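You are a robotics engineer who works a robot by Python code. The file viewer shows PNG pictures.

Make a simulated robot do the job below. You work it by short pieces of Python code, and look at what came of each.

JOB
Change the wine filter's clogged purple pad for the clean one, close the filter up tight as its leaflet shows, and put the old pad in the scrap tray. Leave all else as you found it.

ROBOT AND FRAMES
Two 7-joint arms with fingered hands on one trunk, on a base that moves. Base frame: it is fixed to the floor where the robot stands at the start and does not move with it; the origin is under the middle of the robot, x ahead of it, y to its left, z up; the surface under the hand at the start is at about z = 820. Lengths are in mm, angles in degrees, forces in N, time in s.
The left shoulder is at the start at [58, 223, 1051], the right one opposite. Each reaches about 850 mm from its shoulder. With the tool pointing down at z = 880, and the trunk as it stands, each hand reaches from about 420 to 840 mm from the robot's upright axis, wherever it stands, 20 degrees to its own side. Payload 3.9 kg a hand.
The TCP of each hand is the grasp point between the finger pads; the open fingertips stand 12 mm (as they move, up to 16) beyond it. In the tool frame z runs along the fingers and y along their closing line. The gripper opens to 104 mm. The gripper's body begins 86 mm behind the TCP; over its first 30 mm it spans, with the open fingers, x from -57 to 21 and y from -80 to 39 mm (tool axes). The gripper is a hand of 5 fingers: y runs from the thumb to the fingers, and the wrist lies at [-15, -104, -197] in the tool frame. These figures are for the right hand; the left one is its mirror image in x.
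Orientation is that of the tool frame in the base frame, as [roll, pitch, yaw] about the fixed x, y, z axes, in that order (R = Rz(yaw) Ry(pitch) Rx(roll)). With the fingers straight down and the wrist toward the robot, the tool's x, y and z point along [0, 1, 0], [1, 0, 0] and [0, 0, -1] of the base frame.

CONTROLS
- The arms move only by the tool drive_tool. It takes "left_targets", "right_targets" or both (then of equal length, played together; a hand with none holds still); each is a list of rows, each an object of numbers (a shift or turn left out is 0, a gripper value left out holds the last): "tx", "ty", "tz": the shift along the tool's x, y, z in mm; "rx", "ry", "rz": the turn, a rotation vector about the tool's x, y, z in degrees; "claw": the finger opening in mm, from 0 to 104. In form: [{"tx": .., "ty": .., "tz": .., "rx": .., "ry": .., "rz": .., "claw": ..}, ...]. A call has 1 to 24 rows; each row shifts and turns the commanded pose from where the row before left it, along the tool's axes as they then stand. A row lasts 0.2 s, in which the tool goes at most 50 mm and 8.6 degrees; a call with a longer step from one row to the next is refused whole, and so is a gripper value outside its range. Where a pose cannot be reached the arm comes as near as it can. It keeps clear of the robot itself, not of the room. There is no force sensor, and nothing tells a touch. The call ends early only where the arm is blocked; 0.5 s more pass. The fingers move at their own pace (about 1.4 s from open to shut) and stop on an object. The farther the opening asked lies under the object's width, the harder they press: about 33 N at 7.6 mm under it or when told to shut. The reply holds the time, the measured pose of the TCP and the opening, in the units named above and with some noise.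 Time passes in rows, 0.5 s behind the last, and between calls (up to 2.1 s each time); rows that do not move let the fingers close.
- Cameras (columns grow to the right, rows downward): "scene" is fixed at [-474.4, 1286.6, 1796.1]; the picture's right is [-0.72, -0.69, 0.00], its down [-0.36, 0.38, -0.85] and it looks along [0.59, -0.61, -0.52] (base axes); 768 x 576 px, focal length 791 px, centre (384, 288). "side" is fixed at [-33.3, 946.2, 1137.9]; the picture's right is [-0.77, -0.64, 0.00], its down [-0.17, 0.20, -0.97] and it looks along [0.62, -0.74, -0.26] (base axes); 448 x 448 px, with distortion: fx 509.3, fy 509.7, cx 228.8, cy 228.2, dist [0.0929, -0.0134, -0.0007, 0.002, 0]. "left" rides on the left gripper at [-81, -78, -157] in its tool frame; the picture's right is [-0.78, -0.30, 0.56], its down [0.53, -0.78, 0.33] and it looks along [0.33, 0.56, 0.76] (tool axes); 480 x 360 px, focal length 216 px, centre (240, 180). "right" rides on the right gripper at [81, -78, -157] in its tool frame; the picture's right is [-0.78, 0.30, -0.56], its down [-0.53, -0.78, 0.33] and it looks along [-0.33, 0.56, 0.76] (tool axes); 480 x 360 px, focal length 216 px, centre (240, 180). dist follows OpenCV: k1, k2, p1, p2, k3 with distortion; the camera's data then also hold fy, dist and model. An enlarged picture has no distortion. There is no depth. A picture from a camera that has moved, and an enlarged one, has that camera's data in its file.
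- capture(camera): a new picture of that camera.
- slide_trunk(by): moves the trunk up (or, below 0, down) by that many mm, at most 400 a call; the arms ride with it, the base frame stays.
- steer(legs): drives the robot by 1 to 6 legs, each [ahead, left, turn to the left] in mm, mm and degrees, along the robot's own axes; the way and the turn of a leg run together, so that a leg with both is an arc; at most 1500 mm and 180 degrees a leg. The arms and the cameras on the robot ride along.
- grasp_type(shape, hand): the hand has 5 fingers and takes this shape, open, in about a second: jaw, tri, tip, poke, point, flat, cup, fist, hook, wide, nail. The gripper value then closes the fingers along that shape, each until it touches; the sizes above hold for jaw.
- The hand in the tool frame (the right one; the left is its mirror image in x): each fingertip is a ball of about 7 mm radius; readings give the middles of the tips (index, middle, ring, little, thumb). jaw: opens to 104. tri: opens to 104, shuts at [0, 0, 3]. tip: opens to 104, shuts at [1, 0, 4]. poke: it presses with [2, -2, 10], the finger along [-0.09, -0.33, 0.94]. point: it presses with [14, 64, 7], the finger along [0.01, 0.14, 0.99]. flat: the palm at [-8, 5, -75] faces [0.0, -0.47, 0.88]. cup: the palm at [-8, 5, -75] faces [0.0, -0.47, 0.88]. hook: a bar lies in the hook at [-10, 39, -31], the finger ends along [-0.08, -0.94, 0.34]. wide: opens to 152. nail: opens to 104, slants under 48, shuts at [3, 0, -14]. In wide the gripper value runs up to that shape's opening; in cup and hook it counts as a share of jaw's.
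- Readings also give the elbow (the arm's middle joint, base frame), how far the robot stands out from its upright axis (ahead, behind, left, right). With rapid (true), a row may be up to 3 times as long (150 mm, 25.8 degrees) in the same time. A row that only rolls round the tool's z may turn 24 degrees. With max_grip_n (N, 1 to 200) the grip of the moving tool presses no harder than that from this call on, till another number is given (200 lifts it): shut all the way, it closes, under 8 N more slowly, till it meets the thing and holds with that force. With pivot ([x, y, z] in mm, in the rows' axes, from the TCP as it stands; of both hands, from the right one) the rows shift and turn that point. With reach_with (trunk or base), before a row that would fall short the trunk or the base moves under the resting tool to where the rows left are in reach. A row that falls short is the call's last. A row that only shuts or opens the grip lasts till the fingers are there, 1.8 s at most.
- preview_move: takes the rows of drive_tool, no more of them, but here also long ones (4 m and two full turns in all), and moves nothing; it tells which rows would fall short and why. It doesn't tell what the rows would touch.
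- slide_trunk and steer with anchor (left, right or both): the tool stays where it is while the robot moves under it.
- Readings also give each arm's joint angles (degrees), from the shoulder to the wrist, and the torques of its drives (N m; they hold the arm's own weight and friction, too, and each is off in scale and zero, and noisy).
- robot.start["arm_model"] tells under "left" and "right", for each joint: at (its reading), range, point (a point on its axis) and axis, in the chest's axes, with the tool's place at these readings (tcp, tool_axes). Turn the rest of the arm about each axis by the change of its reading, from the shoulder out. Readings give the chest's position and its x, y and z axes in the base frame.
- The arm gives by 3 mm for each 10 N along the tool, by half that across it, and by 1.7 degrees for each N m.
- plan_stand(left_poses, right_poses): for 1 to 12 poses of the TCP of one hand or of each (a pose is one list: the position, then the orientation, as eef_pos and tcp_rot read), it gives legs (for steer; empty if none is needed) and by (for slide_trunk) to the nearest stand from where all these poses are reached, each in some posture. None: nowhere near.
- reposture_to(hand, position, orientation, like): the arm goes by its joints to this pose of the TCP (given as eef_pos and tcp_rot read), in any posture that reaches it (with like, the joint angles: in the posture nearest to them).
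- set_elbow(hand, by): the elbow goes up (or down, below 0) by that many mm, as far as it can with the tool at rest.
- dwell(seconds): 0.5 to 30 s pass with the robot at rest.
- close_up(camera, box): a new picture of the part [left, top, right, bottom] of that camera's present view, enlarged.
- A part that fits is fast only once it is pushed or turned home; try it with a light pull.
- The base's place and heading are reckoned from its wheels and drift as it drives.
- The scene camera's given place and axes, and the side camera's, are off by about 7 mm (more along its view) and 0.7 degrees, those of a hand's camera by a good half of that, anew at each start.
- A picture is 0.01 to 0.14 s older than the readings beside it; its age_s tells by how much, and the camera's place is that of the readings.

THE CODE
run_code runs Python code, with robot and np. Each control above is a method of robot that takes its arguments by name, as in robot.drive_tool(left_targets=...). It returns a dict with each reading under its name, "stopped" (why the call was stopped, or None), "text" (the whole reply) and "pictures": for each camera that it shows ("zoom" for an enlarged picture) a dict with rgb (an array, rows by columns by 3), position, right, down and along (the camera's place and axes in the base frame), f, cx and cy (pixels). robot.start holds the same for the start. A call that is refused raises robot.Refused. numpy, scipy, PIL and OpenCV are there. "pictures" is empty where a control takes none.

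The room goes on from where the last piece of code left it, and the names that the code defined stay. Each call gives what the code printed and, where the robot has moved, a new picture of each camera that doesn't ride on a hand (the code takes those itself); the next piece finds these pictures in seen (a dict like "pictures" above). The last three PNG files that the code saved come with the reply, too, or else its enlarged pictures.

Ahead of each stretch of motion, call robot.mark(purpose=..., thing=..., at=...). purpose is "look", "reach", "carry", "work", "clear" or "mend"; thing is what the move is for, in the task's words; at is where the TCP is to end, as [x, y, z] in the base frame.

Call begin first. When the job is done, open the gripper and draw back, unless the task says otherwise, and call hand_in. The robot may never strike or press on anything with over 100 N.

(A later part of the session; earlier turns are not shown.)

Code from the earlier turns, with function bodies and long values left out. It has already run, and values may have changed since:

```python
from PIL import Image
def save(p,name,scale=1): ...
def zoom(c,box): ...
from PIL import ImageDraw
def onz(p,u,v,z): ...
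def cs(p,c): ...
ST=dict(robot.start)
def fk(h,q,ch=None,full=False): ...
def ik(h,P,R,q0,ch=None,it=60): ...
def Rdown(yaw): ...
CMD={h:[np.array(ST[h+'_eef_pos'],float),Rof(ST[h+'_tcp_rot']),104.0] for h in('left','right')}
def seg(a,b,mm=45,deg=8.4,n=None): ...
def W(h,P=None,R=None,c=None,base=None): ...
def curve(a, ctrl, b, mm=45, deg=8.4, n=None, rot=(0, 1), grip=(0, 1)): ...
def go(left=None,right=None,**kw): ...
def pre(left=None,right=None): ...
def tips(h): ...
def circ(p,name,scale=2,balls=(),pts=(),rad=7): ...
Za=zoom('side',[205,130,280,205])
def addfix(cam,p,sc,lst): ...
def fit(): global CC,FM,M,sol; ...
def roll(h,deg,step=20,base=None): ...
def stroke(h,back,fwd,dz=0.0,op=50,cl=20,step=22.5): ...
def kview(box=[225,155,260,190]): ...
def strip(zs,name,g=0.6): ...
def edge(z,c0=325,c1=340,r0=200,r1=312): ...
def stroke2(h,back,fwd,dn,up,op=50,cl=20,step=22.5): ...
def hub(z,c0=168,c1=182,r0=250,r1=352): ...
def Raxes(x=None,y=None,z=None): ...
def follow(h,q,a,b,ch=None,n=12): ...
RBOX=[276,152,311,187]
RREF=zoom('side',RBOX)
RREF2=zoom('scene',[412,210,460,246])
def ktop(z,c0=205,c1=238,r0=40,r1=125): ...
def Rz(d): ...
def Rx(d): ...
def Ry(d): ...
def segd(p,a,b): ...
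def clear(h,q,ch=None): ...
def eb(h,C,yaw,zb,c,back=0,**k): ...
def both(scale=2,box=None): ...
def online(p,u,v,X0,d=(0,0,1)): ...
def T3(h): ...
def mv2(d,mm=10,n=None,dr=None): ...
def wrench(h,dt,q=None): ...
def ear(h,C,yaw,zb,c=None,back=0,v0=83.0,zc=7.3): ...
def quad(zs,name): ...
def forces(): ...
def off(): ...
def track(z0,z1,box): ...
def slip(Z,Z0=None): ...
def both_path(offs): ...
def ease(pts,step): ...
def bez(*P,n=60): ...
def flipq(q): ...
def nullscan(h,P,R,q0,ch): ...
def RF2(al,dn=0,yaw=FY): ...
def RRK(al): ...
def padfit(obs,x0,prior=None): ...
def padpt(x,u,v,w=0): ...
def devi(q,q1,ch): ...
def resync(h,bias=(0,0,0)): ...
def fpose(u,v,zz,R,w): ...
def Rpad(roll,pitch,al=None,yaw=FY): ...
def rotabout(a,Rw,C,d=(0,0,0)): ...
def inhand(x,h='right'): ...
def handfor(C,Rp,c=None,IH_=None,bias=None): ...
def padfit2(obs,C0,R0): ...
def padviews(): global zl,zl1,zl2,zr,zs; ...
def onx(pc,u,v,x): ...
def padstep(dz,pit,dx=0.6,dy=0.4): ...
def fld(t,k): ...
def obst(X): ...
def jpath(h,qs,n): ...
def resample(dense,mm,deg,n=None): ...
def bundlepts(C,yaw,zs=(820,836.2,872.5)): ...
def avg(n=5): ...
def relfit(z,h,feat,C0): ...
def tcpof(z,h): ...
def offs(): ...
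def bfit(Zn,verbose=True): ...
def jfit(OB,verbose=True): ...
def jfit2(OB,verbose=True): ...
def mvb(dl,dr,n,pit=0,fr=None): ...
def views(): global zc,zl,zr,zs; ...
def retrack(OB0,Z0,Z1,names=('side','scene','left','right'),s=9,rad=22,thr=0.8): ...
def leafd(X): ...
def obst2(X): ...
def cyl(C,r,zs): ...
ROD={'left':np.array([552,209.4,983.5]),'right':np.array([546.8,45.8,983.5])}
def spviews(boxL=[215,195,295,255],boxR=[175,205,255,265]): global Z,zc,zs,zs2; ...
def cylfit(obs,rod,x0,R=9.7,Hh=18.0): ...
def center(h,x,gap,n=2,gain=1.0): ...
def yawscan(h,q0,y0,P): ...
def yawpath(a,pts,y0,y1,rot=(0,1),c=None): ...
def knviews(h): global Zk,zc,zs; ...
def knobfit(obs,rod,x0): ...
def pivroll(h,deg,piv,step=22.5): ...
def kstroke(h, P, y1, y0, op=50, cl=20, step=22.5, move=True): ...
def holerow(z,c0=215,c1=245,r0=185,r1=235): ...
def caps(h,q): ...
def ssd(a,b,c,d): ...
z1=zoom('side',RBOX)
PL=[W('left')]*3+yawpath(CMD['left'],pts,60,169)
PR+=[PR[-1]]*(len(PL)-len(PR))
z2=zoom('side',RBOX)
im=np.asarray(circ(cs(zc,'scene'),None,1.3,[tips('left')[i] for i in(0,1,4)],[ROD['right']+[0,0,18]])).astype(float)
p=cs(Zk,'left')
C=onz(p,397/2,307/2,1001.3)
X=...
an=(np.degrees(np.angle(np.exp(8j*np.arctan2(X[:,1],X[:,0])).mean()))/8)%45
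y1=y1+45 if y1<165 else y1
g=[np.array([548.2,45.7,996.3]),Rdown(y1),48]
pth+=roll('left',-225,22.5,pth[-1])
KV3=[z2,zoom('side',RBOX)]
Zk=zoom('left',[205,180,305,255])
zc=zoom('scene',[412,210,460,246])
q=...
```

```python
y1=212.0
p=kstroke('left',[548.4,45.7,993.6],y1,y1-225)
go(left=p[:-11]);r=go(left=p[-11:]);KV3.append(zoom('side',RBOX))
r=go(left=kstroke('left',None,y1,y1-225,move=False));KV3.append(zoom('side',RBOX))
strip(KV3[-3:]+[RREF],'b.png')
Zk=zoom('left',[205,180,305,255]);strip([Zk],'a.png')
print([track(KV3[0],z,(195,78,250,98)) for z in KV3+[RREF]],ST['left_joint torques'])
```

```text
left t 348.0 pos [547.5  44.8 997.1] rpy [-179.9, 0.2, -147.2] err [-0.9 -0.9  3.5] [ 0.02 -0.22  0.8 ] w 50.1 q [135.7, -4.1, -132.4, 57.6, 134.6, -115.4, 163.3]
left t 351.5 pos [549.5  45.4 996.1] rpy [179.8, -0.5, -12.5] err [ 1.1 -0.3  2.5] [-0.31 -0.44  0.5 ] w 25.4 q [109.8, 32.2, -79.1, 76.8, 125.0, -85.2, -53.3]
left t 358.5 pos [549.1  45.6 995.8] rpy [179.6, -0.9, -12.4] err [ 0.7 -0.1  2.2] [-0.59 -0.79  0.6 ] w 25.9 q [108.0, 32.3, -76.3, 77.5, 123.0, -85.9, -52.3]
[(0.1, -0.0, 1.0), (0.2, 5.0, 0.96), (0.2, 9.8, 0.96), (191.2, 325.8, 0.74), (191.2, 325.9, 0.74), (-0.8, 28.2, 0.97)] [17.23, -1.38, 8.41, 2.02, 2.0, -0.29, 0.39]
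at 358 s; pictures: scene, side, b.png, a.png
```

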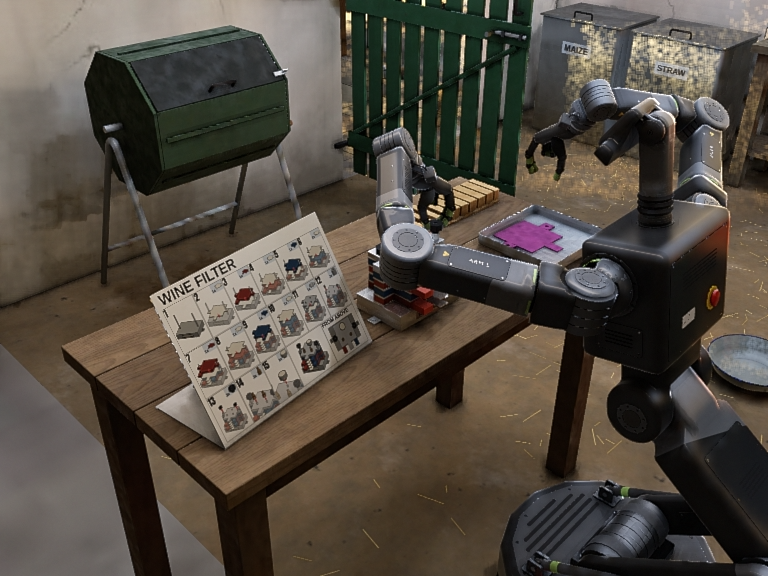

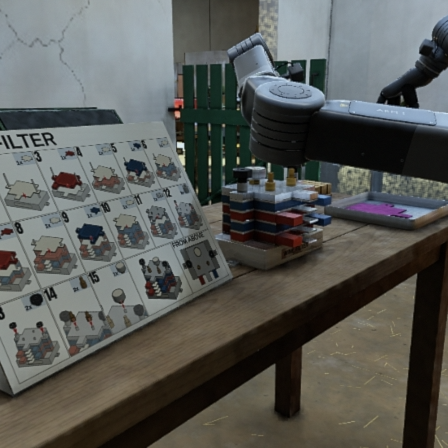

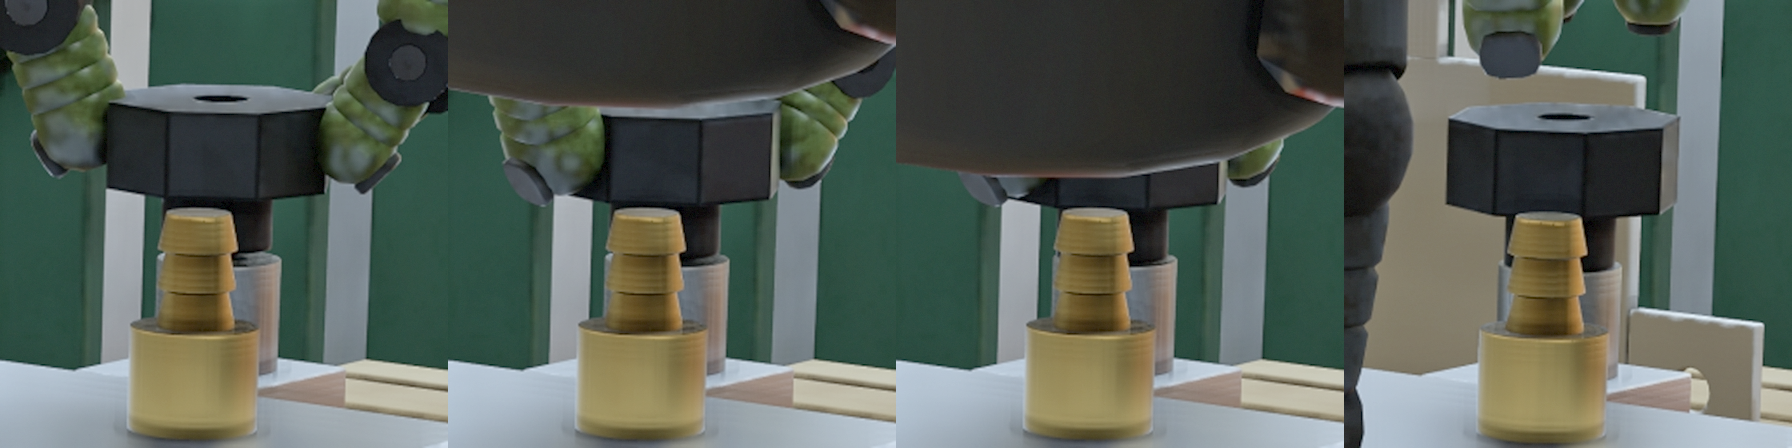

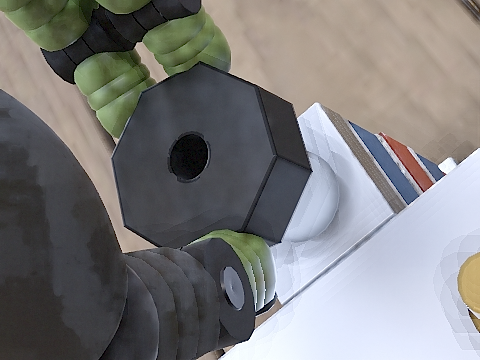

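```python
def crop(zs,box,sc,name,g=0.6):
    ims=[np.asarray(z['rgb'])[box[1]:box[3],box[0]:box[2]].astype(float) for z in zs]
    im=Image.fromarray((255*(np.hstack(ims)/255)**g).astype(np.uint8));im=im.resize((im.width*sc,im.height*sc),Image.LANCZOS)
    d=ImageDraw.Draw(im)
    for y in range(box[1],box[3],20): d.line([0,(y-box[1])*sc,12,(y-box[1])*sc],fill=(255,255,0));d.text((14,(y-box[1])*sc),str(y),fill=(255,255,0))
    im.save(name)
crop([KV3[0],KV3[2],KV3[3],KV3[4],RREF],(220,170,340,430),3,'a.png')
zs=zoom('side',[215,155,335,275]);save(zs,'b.png',2.5)
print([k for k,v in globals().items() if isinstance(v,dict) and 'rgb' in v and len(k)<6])
```

```text
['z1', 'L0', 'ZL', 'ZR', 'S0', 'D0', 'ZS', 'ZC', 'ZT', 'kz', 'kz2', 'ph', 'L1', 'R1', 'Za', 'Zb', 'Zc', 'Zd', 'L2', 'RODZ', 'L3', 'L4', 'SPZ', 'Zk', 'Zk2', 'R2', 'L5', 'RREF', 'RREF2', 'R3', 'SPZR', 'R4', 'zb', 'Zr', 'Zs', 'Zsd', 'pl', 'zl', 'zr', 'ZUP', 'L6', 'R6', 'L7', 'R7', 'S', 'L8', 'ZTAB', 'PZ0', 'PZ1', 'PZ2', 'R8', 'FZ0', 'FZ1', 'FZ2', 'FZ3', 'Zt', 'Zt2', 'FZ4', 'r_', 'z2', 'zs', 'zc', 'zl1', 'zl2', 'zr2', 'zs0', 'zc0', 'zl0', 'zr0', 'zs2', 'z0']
at 358 s; pictures: a.png, b.png
```

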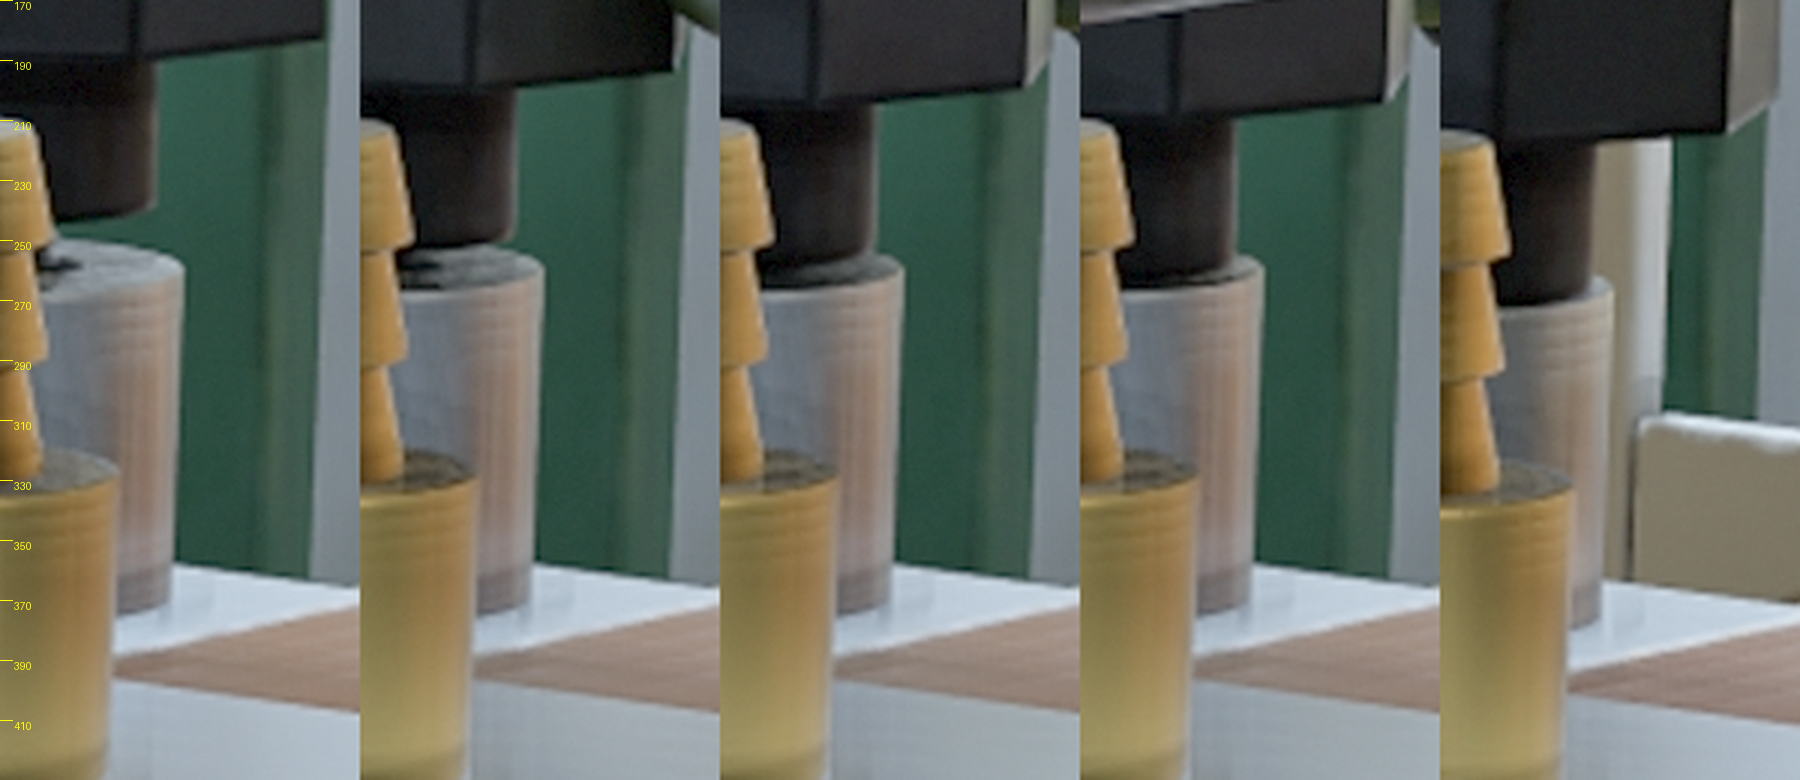

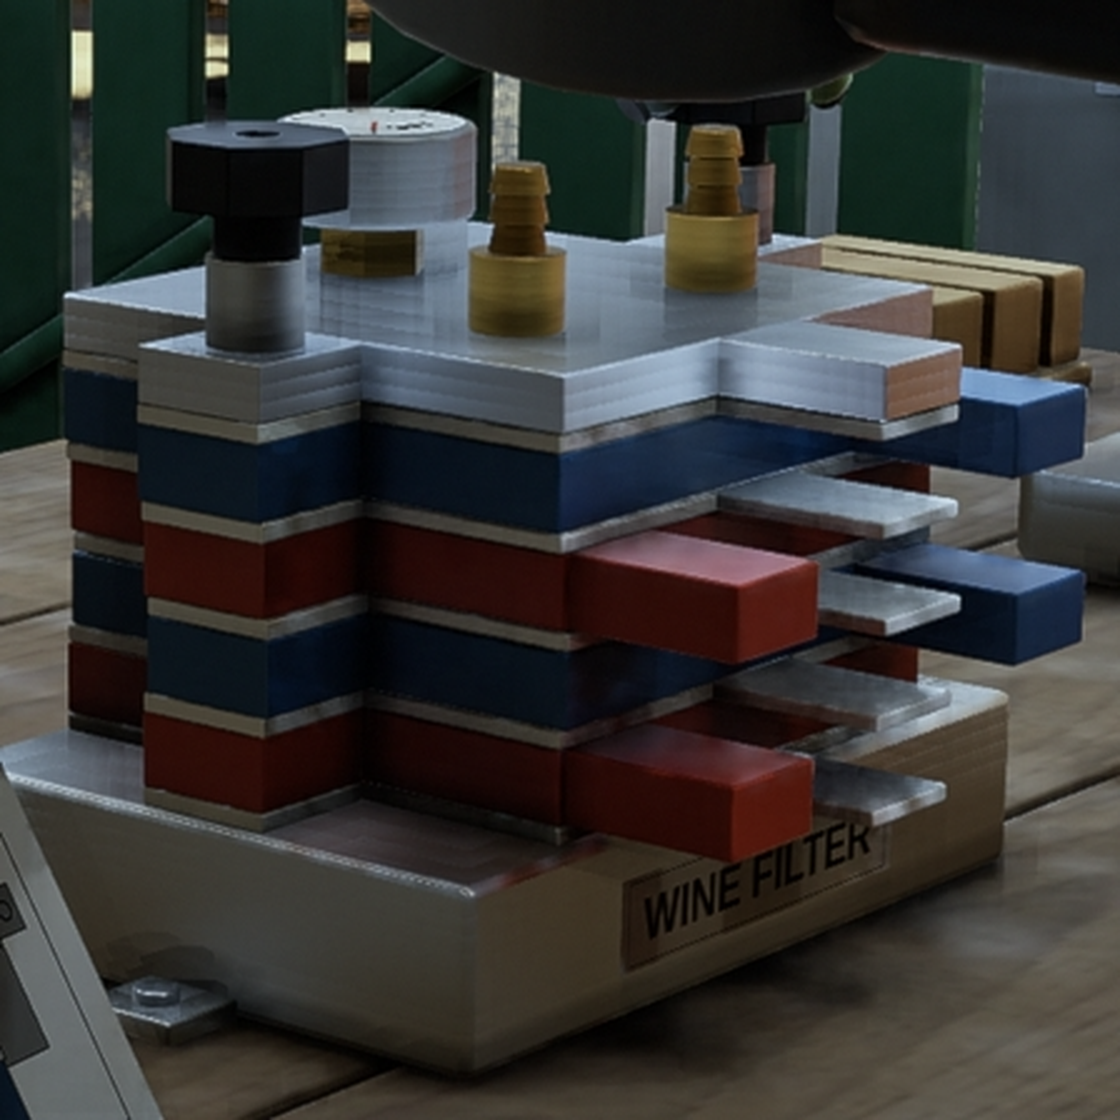

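```python
r=go(left=kstroke('left',[548.2,45.7,992.2],y1,y1-225));KV3.append(zoom('side',RBOX))
crop([KV3[3],KV3[4],KV3[5],RREF],(220,170,340,430),3,'b.png')
Zk=zoom('left',[205,180,305,255]);strip([Zk],'a.png');print(ST['left_joint torques'])
```

```text
left t 365.5 pos [549.2  47.1 994.8] rpy [179.5, -0.9, -12.5] err [1.  1.4 2.6] [-0.69 -0.77  0.5 ] w 25.4 q [107.1, 32.2, -75.7, 77.5, 122.2, -86.1, -52.5]
[18.37, -1.47, 9.24, 2.0, 2.16, -0.32, 0.38]
at 365 s; pictures: scene, side, b.png, a.png
```

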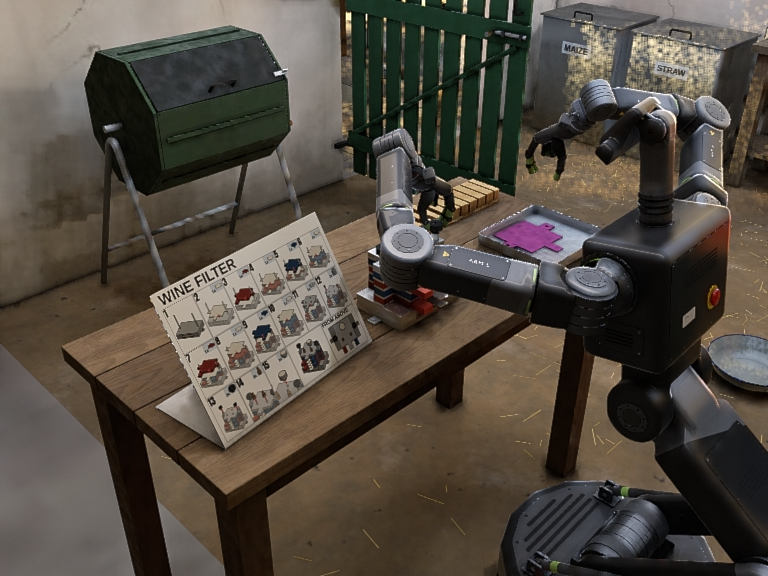

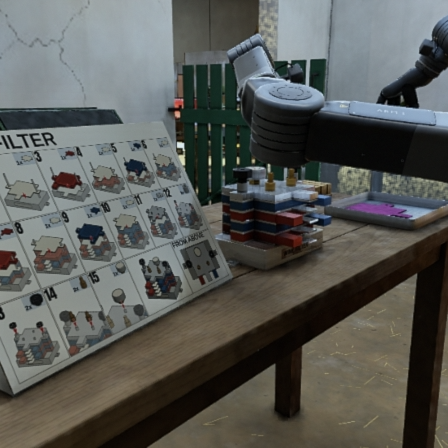

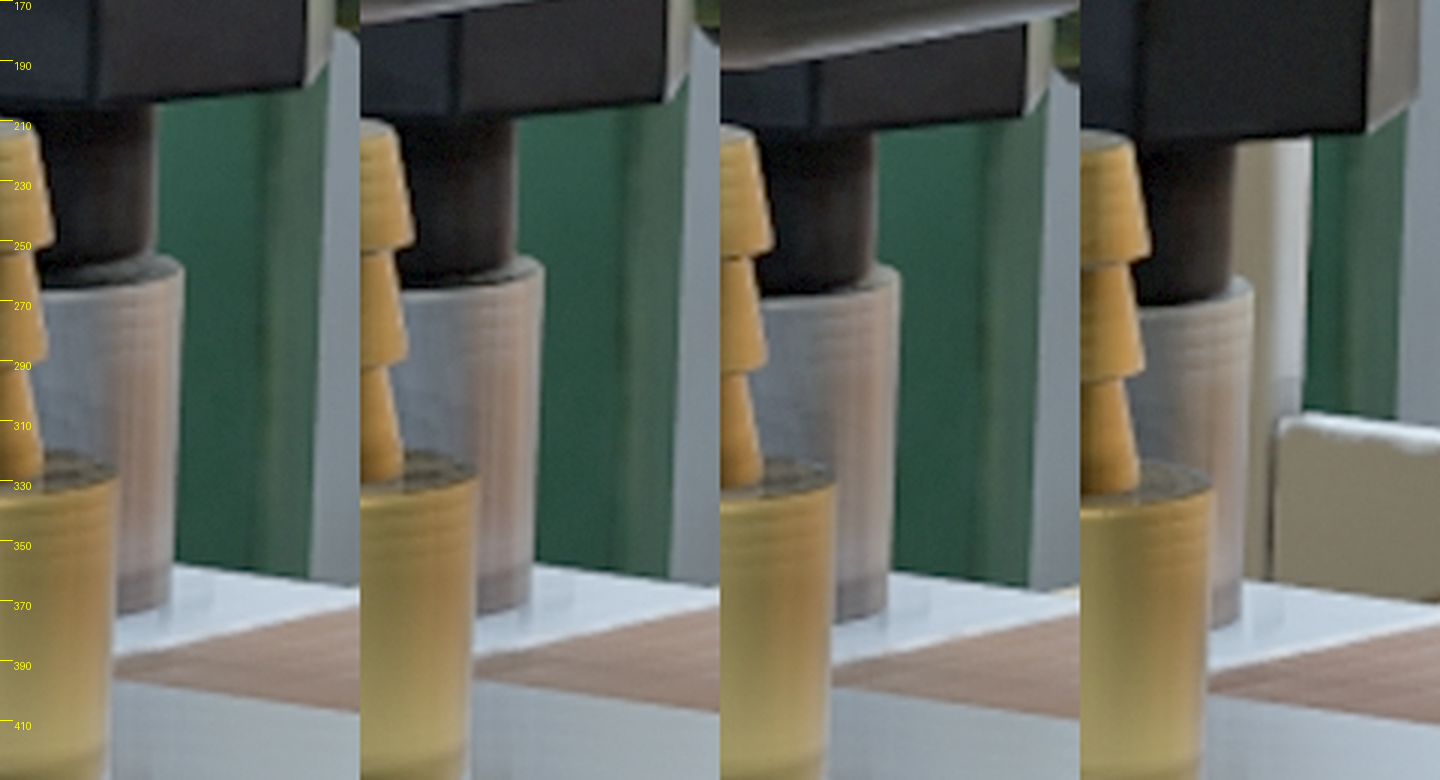

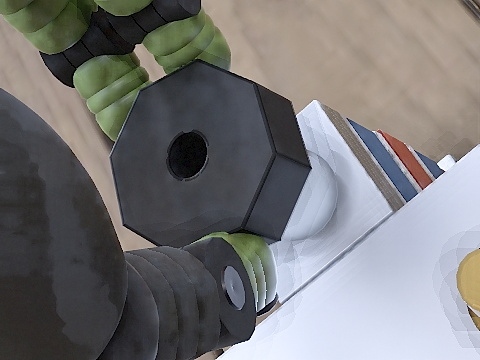

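```python
def knobang(name='a.png'):
    z=zoom('left',[205,180,305,255]);return z
def tz():
    h='left';p,r,pts,ax=fk(h,ST[h+'_joint angles'],None,True);return ST[h+'_joint torques']
p=kstroke('left',None,y1,y1-135,move=False)
go(left=p);A1=knobang();KV3.append(zoom('side',RBOX));print(tz())
go(left=roll('left',-45,15));A2=knobang();KV3.append(zoom('side',RBOX));print(tz())
strip([Zk,A1,A2],'a.png');strip(KV3[-2:]+[RREF],'b.png')
zc=zoom('scene',[412,210,460,246]);strip([zc],'c.png')
```

```text
left t 371.4 pos [547.4  49.6 993.4] rpy [179.5, -0.3, 77.2] err [-0.8  3.9  1.2] [ 0.18 -0.55  0.2 ] w 25.4 q [137.9, 34.8, -111.6, 109.2, 86.3, -62.8, 63.7]
[15.06, -2.55, 10.6, -2.39, -0.71, 1.85, 0.36]
left t 372.6 pos [548.9  48.4 994.1] rpy [179.6, -0.7, 32.3] err [0.7 2.7 1.9] [ 0.03 -0.81  0.3 ] w 25.5 q [123.9, 41.7, -99.1, 99.0, 109.3, -57.1, -1.5]
[16.3, -3.25, 11.0, 0.04, 1.13, 1.41, 0.33]
at 373 s; pictures: scene, side, a.png, b.png, c.png
```

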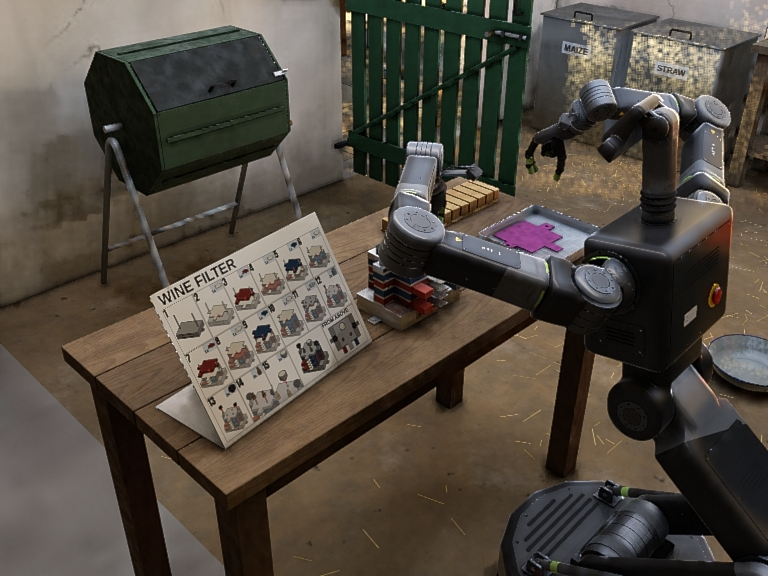

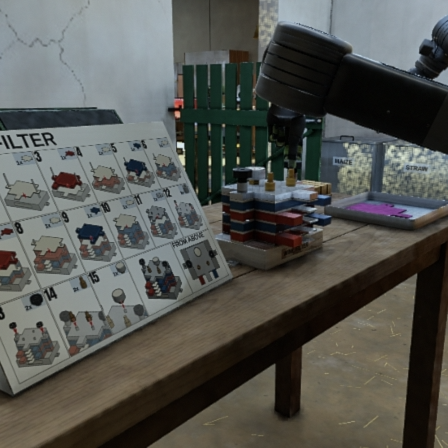

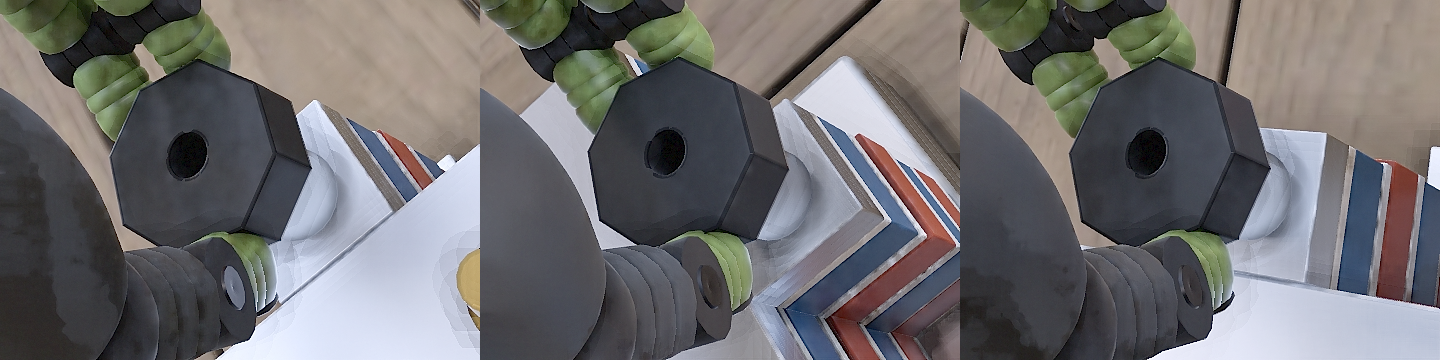

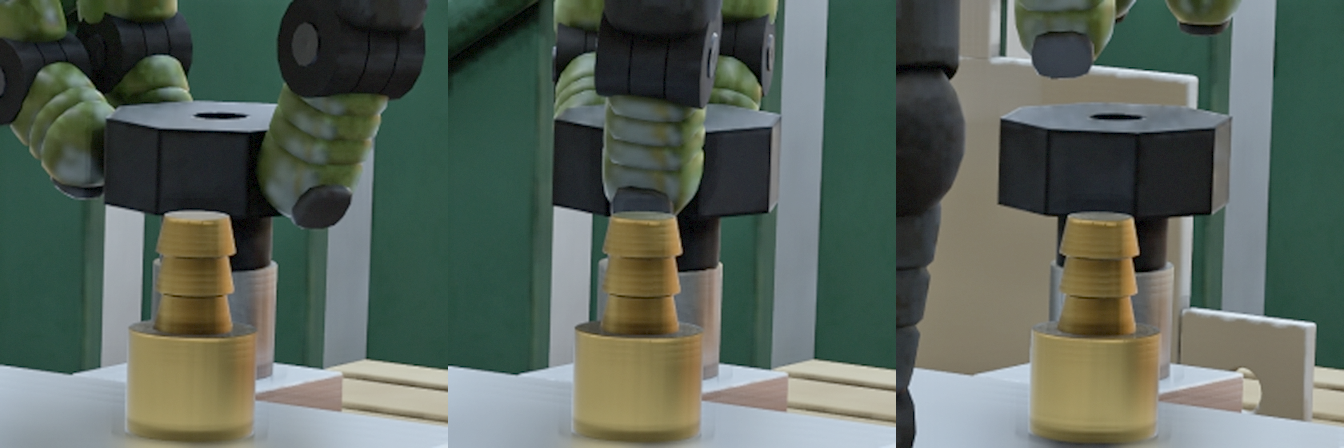

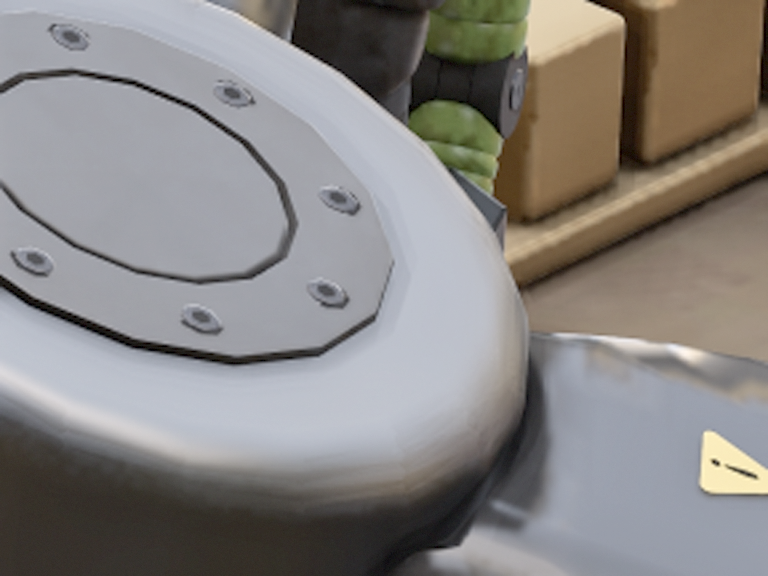

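```python
def edge(z,c0,c1,r0,r1,sgn):
    a=np.asarray(z['rgb']).astype(float)[r0:r1,c0:c1].mean((1,2));g=sgn*np.gradient(a);i=int(np.argmax(g[1:-1]))+1
    w=np.clip(g[max(0,i-2):i+3],0,None);return round(r0+max(0,i-2)+(w*np.arange(len(w))).sum()/w.sum(),2)
for nm,z in(('135',KV3[-2]),('180',KV3[-1]),('ref',RREF)):
    print(nm,'oct bottom L',edge(z,138,146,200,225,1),'R',edge(z,283,292,205,230,1),'spacer top',edge(z,245,258,258,285,1),'fitting',edge(z,190,210,203,222,1),'plate',edge(z,290,305,355,375,1))
crop([KV3[-2],KV3[-1],RREF],(90,90,345,300),2,'b.png')
```

```text
135 oct bottom L 211.84 R 212.73 spacer top 270.28 fitting 210.74 plate 365.7
180 oct bottom L 212.79 R 216.23 spacer top 270.6 fitting 211.15 plate 366.63
ref oct bottom L 213.72 R 216.44 spacer top 271.86 fitting 211.58 plate 366.09
at 373 s; pictures: b.png
```

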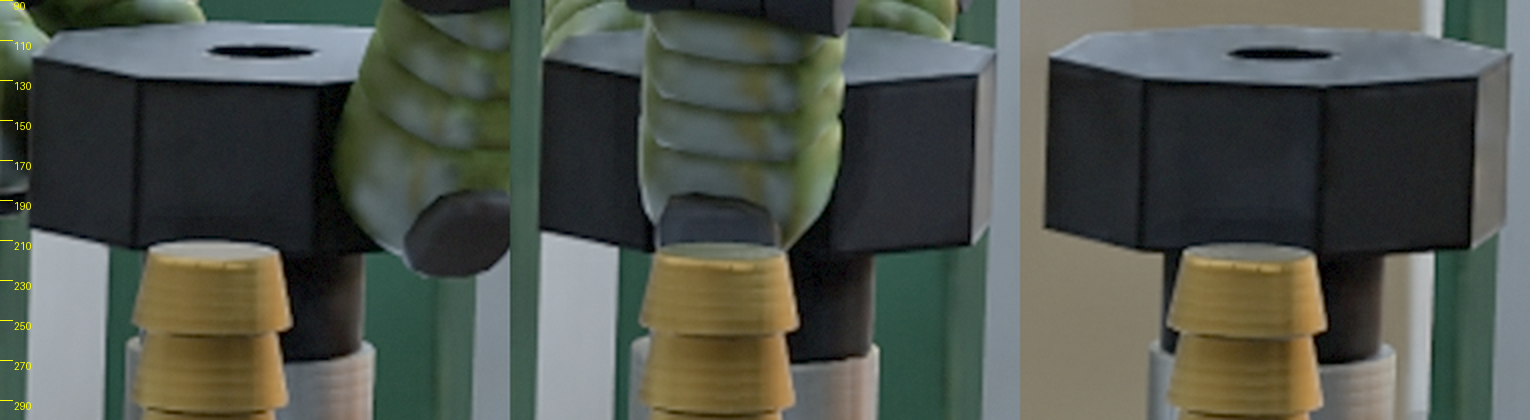

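```python
go(left=roll('left',-22.5,11.25));A3=knobang();KV3.append(zoom('side',RBOX));print(tz())
go(left=roll('left',-22.5,11.25));A4=knobang();KV3.append(zoom('side',RBOX));print(tz())
strip([A2,A3,A4],'a.png');crop([KV3[-3],KV3[-2],KV3[-1],RREF],(220,170,340,430),3,'b.png')
for nm,z in(('202',KV3[-2]),('225',KV3[-1]),('ref',RREF)):
    print(nm,'oct bottom L',edge(z,138,146,200,225,1),'R',edge(z,283,292,205,230,1),'spacer top',edge(z,245,258,258,285,1),'fitting',edge(z,190,210,203,222,1),'plate',edge(z,290,305,355,375,1))
```

```text
left t 373.4 pos [550.3  47.3 992.9] rpy [179.8, -0.9, 9.9] err [2.1 1.6 0.7] [-0.05 -0.92  0.4 ] w 25.4 q [116.4, 38.9, -90.8, 89.0, 121.1, -67.2, -31.4]
[17.02, -2.37, 10.15, 0.66, 1.67, 0.53, 0.24]
left t 374.2 pos [549.2  47.  993.6] rpy [179.7, -1.0, -12.1] err [1.  1.3 1.4] [-0.51 -0.91  0.9 ] w 25.4 q [112.4, 33.1, -86.2, 77.6, 128.8, -80.9, -56.0]
[17.33, -1.49, 9.08, 1.31, 1.82, -0.08, 0.25]
202 oct bottom L 201.55 R 217.97 spacer top 270.86 fitting 211.39 plate 367.12
225 oct bottom L 213.34 R 216.82 spacer top 271.46 fitting 211.79 plate 367.53
ref oct bottom L 213.72 R 216.44 spacer top 271.86 fitting 211.58 plate 366.09
at 374 s; pictures: scene, side, a.png, b.png
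```

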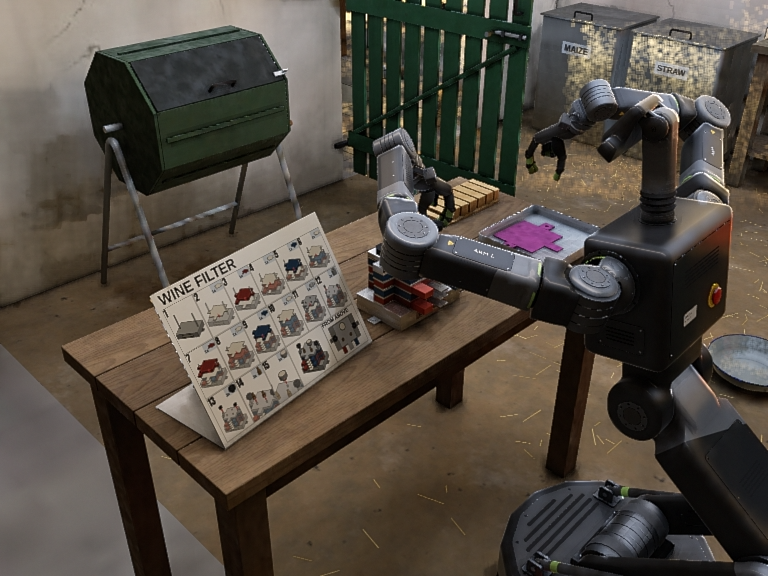

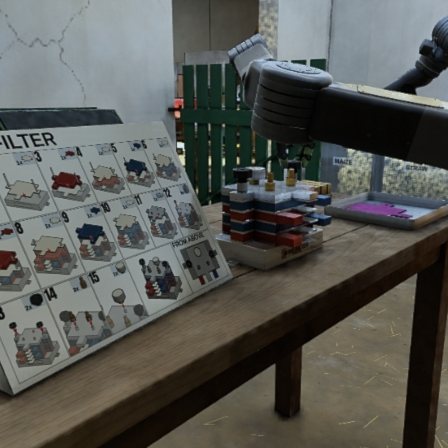

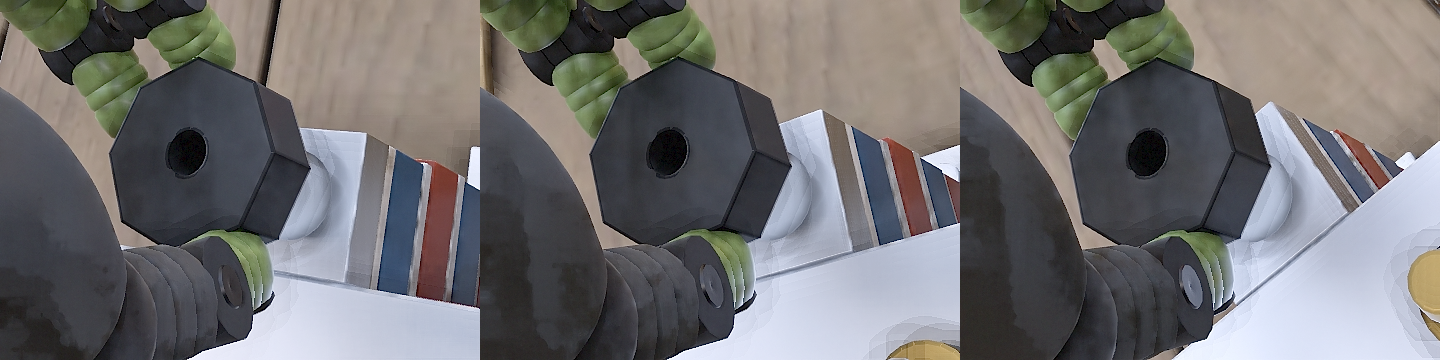

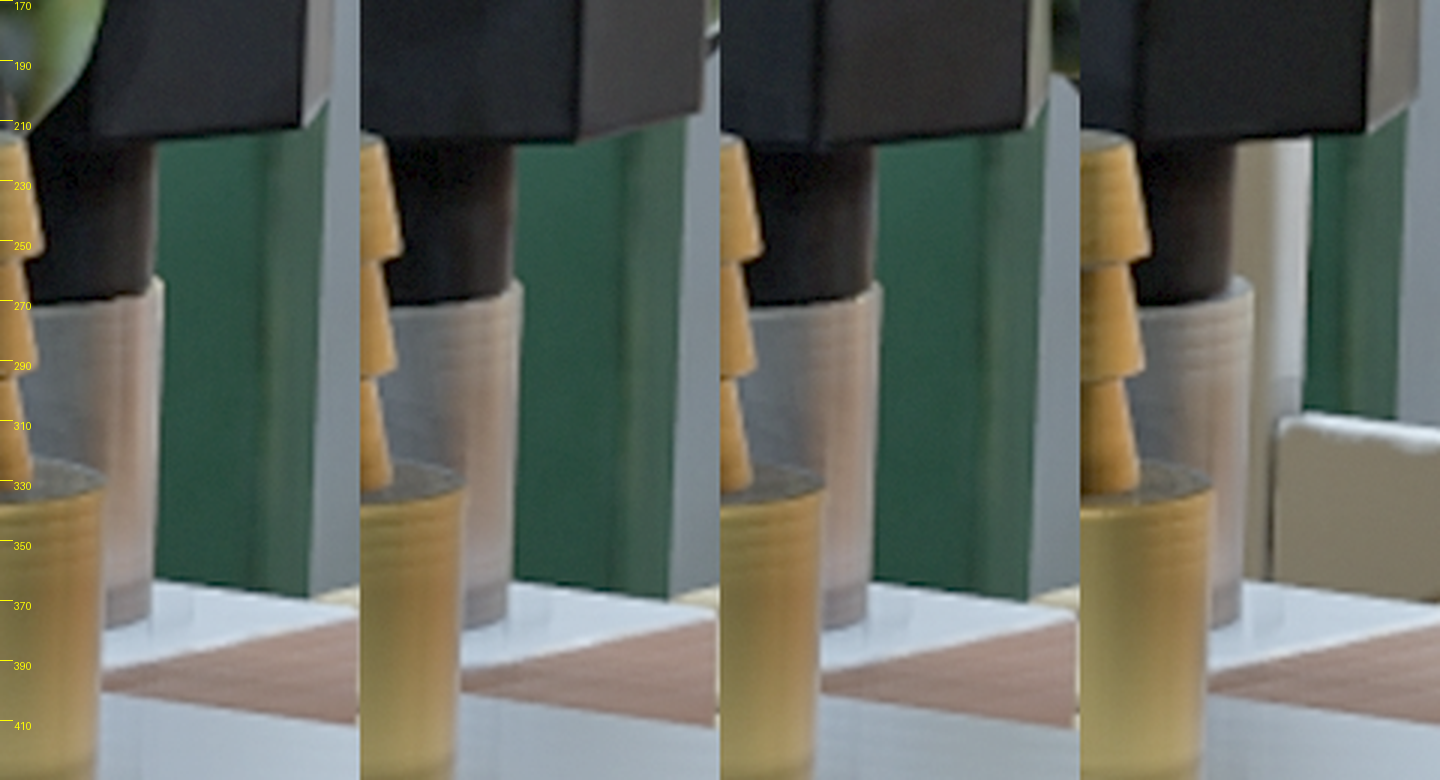

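```python
a=W('left',c=50);b=W('left',a[0]+[0,0,24],base=a)
gL=np.array([554.0,209.0,991.6])
pts=[w[0] for w in curve(b,[b[0]+[0,10,28],gL+[0,-10,58]],[gL+[0,0,25],b[1],50],n=10)]
PL=[b]+yawpath(b,pts,-13,68)
robot.mark(purpose='clear',thing='right knob',at=[float(v) for v in b[0]])
go(left=[a])
robot.mark(purpose='reach',thing='left knob',at=[552.0,209.4,993.5])
go(left=PL)
Zk=zoom('left',[205,180,325,270])
im=np.asarray(circ(cs(Zk,'left'),None,2,[],[ROD['left']+[0,0,14.3]])).astype(float);Image.fromarray((255*(im/255)**0.6).astype(np.uint8)).save('a.png')
zA=zoom('side',[205,130,280,205]);zB=zoom('side',RBOX)
quad([[zA,Za],[zB,RREF]],'b.png')
```

```text
left t 375.7 pos [547.8  45.5 993.6] rpy [179.8, -0.2, -12.6] err [-0.4 -0.2  1.4] [-0.24 -0.15  0.4 ] w 50.5 q [112.3, 32.7, -86.3, 77.2, 129.2, -81.5, -55.9]
left t 378.9 pos [ 551.6  208.4 1018.8] rpy [179.6, -0.2, 68.3] err [-2.4 -0.6  2.2] [ 0.04 -0.45  0.3 ] w 50.7 q [131.2, 60.3, -101.8, 105.0, 94.3, -67.1, 24.6]
at 379 s; pictures: scene, side, a.png, b.png
```

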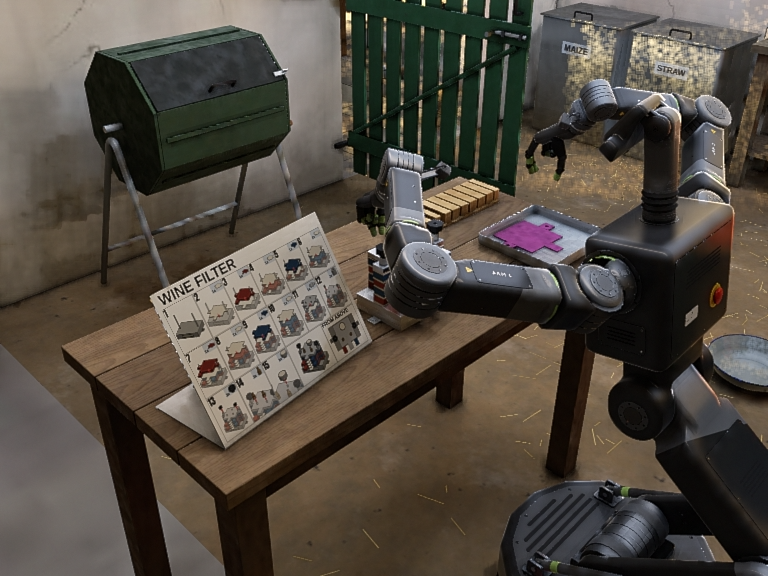

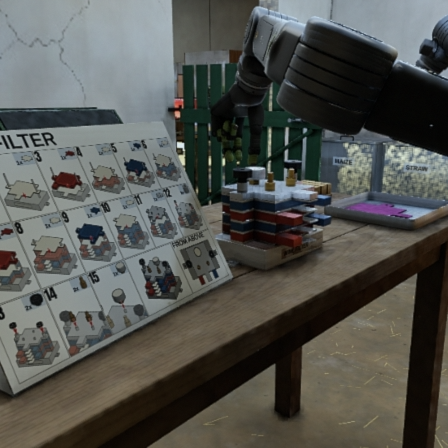

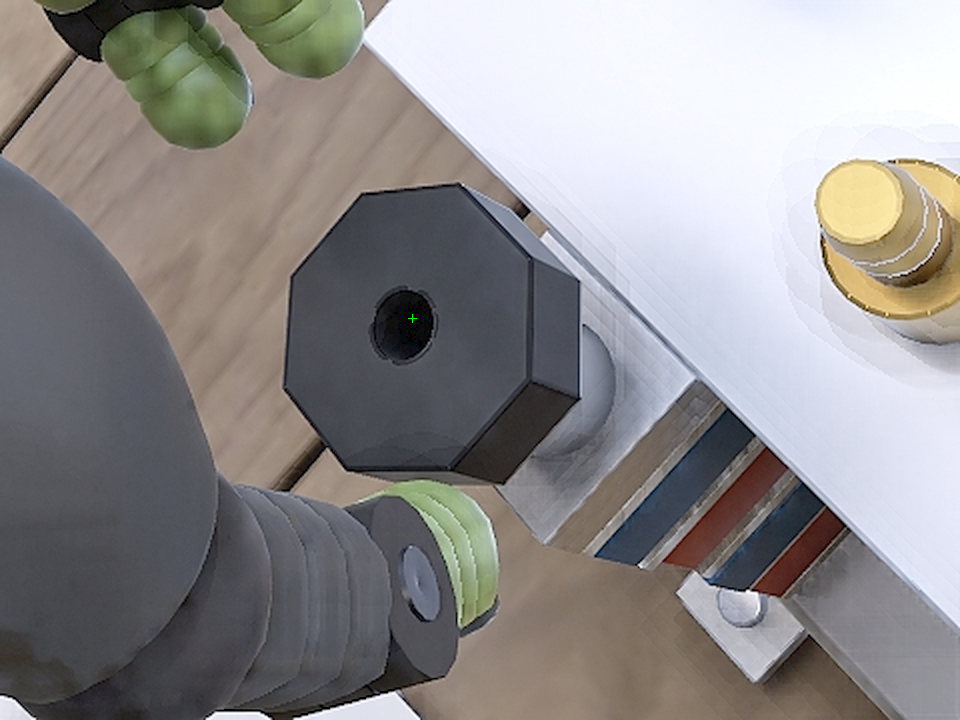

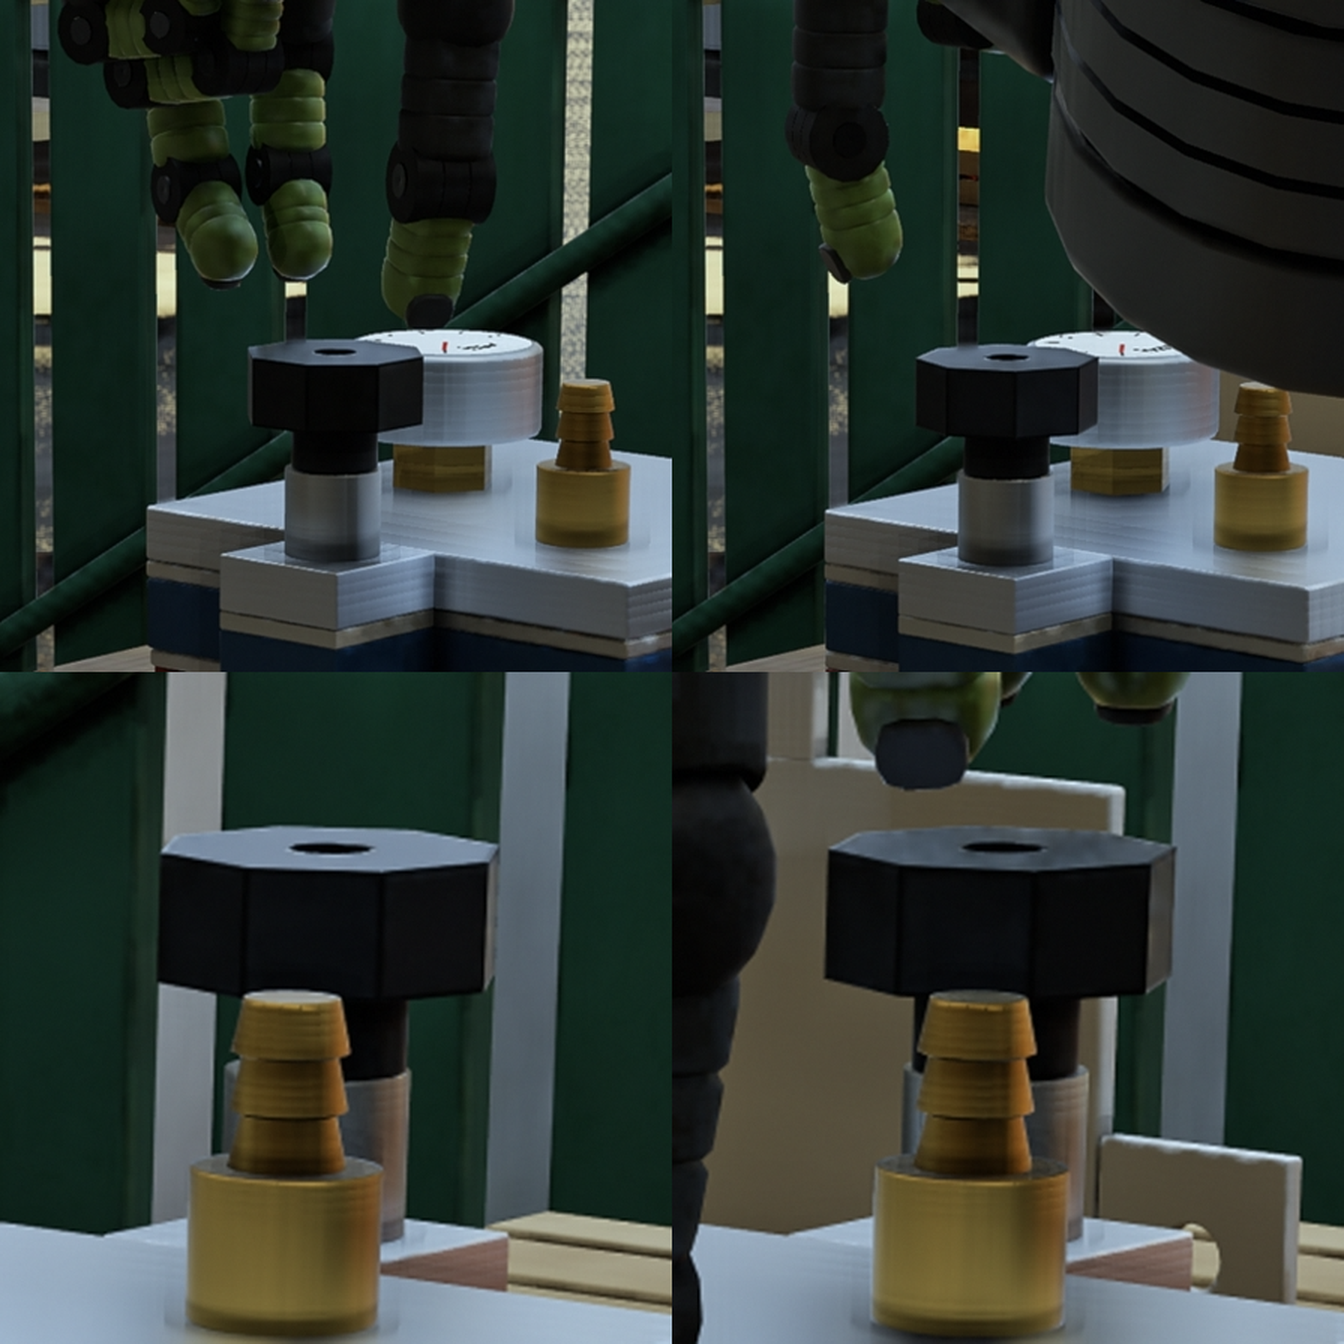

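```python
p=cs(Zk,'left');C=onz(p,404/2,324/2,997.8);X=np.array([onz(p,u/2,v/2,997.5)-C for u,v in((362,193),(461,184),(529,258),(530,381),(452,470),(346,470),(284,387),(292,277))])
an=(np.degrees(np.angle(np.exp(8j*np.arctan2(X[:,1],X[:,0])).mean()))/8)%45;print(C,an)
ya=(an+22.5)%45+45;ya=ya+45 if ya<66 else ya;print('yaw',ya)
print(track(Za,zA,(205,228,242,246)),track(RREF,zB,(195,106,250,126)))
g=[np.array([554.0,209.8,991.8]),Rdown(ya),48]
pth=seg(CMD['left'],g,n=3)+[W('left',c=20,base=g)];pth+=roll('left',-90,22.5,pth[-1])
go(left=pth[:3])
robot.mark(purpose='work',thing='left knob',at=[552.0,209.4,993.0])
go(left=pth[3:]);A1=knobang();print(tz())
yb=ya-90+225
LV=[zA,zoom('side',[205,130,280,205])]
go(left=kstroke('left',None,yb,yb-225,move=False));A2=knobang();print(tz())
LV.append(zoom('side',[205,130,280,205]))
strip([A1,A2],'a.png');crop(LV+[Za],(130,200,310,420),2,'b.png')
print([track(Za,z,(205,228,242,246)) for z in LV])
```

```text
[552.49 210.68 997.8 ] 20.50099498965409
yaw 88.00099498965409
(0.8, -3.6, 0.86) (-0.0, 0.5, 0.95)
left t 379.9 pos [551.1 208.7 996.5] rpy [179.6, 0.2, 88.4] err [-2.9 -1.1  4.7] [-0.21 -0.39  0.4 ] w 46.9 q [132.7, 58.5, -104.5, 111.2, 81.8, -72.9, 52.8]
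left t 382.1 pos [549.8 210.1 995.1] rpy [179.6, -0.1, -1.2] err [-4.2  0.3  3.3] [-0.4  -0.09  0.8 ] w 24.7 q [113.3, 51.3, -85.7, 76.5, 128.5, -88.8, -60.7]
[14.41, -2.59, 6.97, -0.07, 0.3, 1.0, -0.01]
left t 389.3 pos [551.5 210.4 994.1] rpy [179.4, -0.1, -1.5] err [-2.5  0.6  2.3] [-0.6  -0.08  0.5 ] w 25.7 q [114.4, 51.2, -88.0, 76.2, 129.5, -88.0, -61.7]
[15.27, -3.06, 8.4, 0.44, 1.21, 0.7, 0.0]
[(0.8, -3.6, 0.86), (-1.9, -2.8, 0.8), (-0.5, -0.4, 0.79)]
at 389 s; pictures: scene, side, a.png, b.png
```

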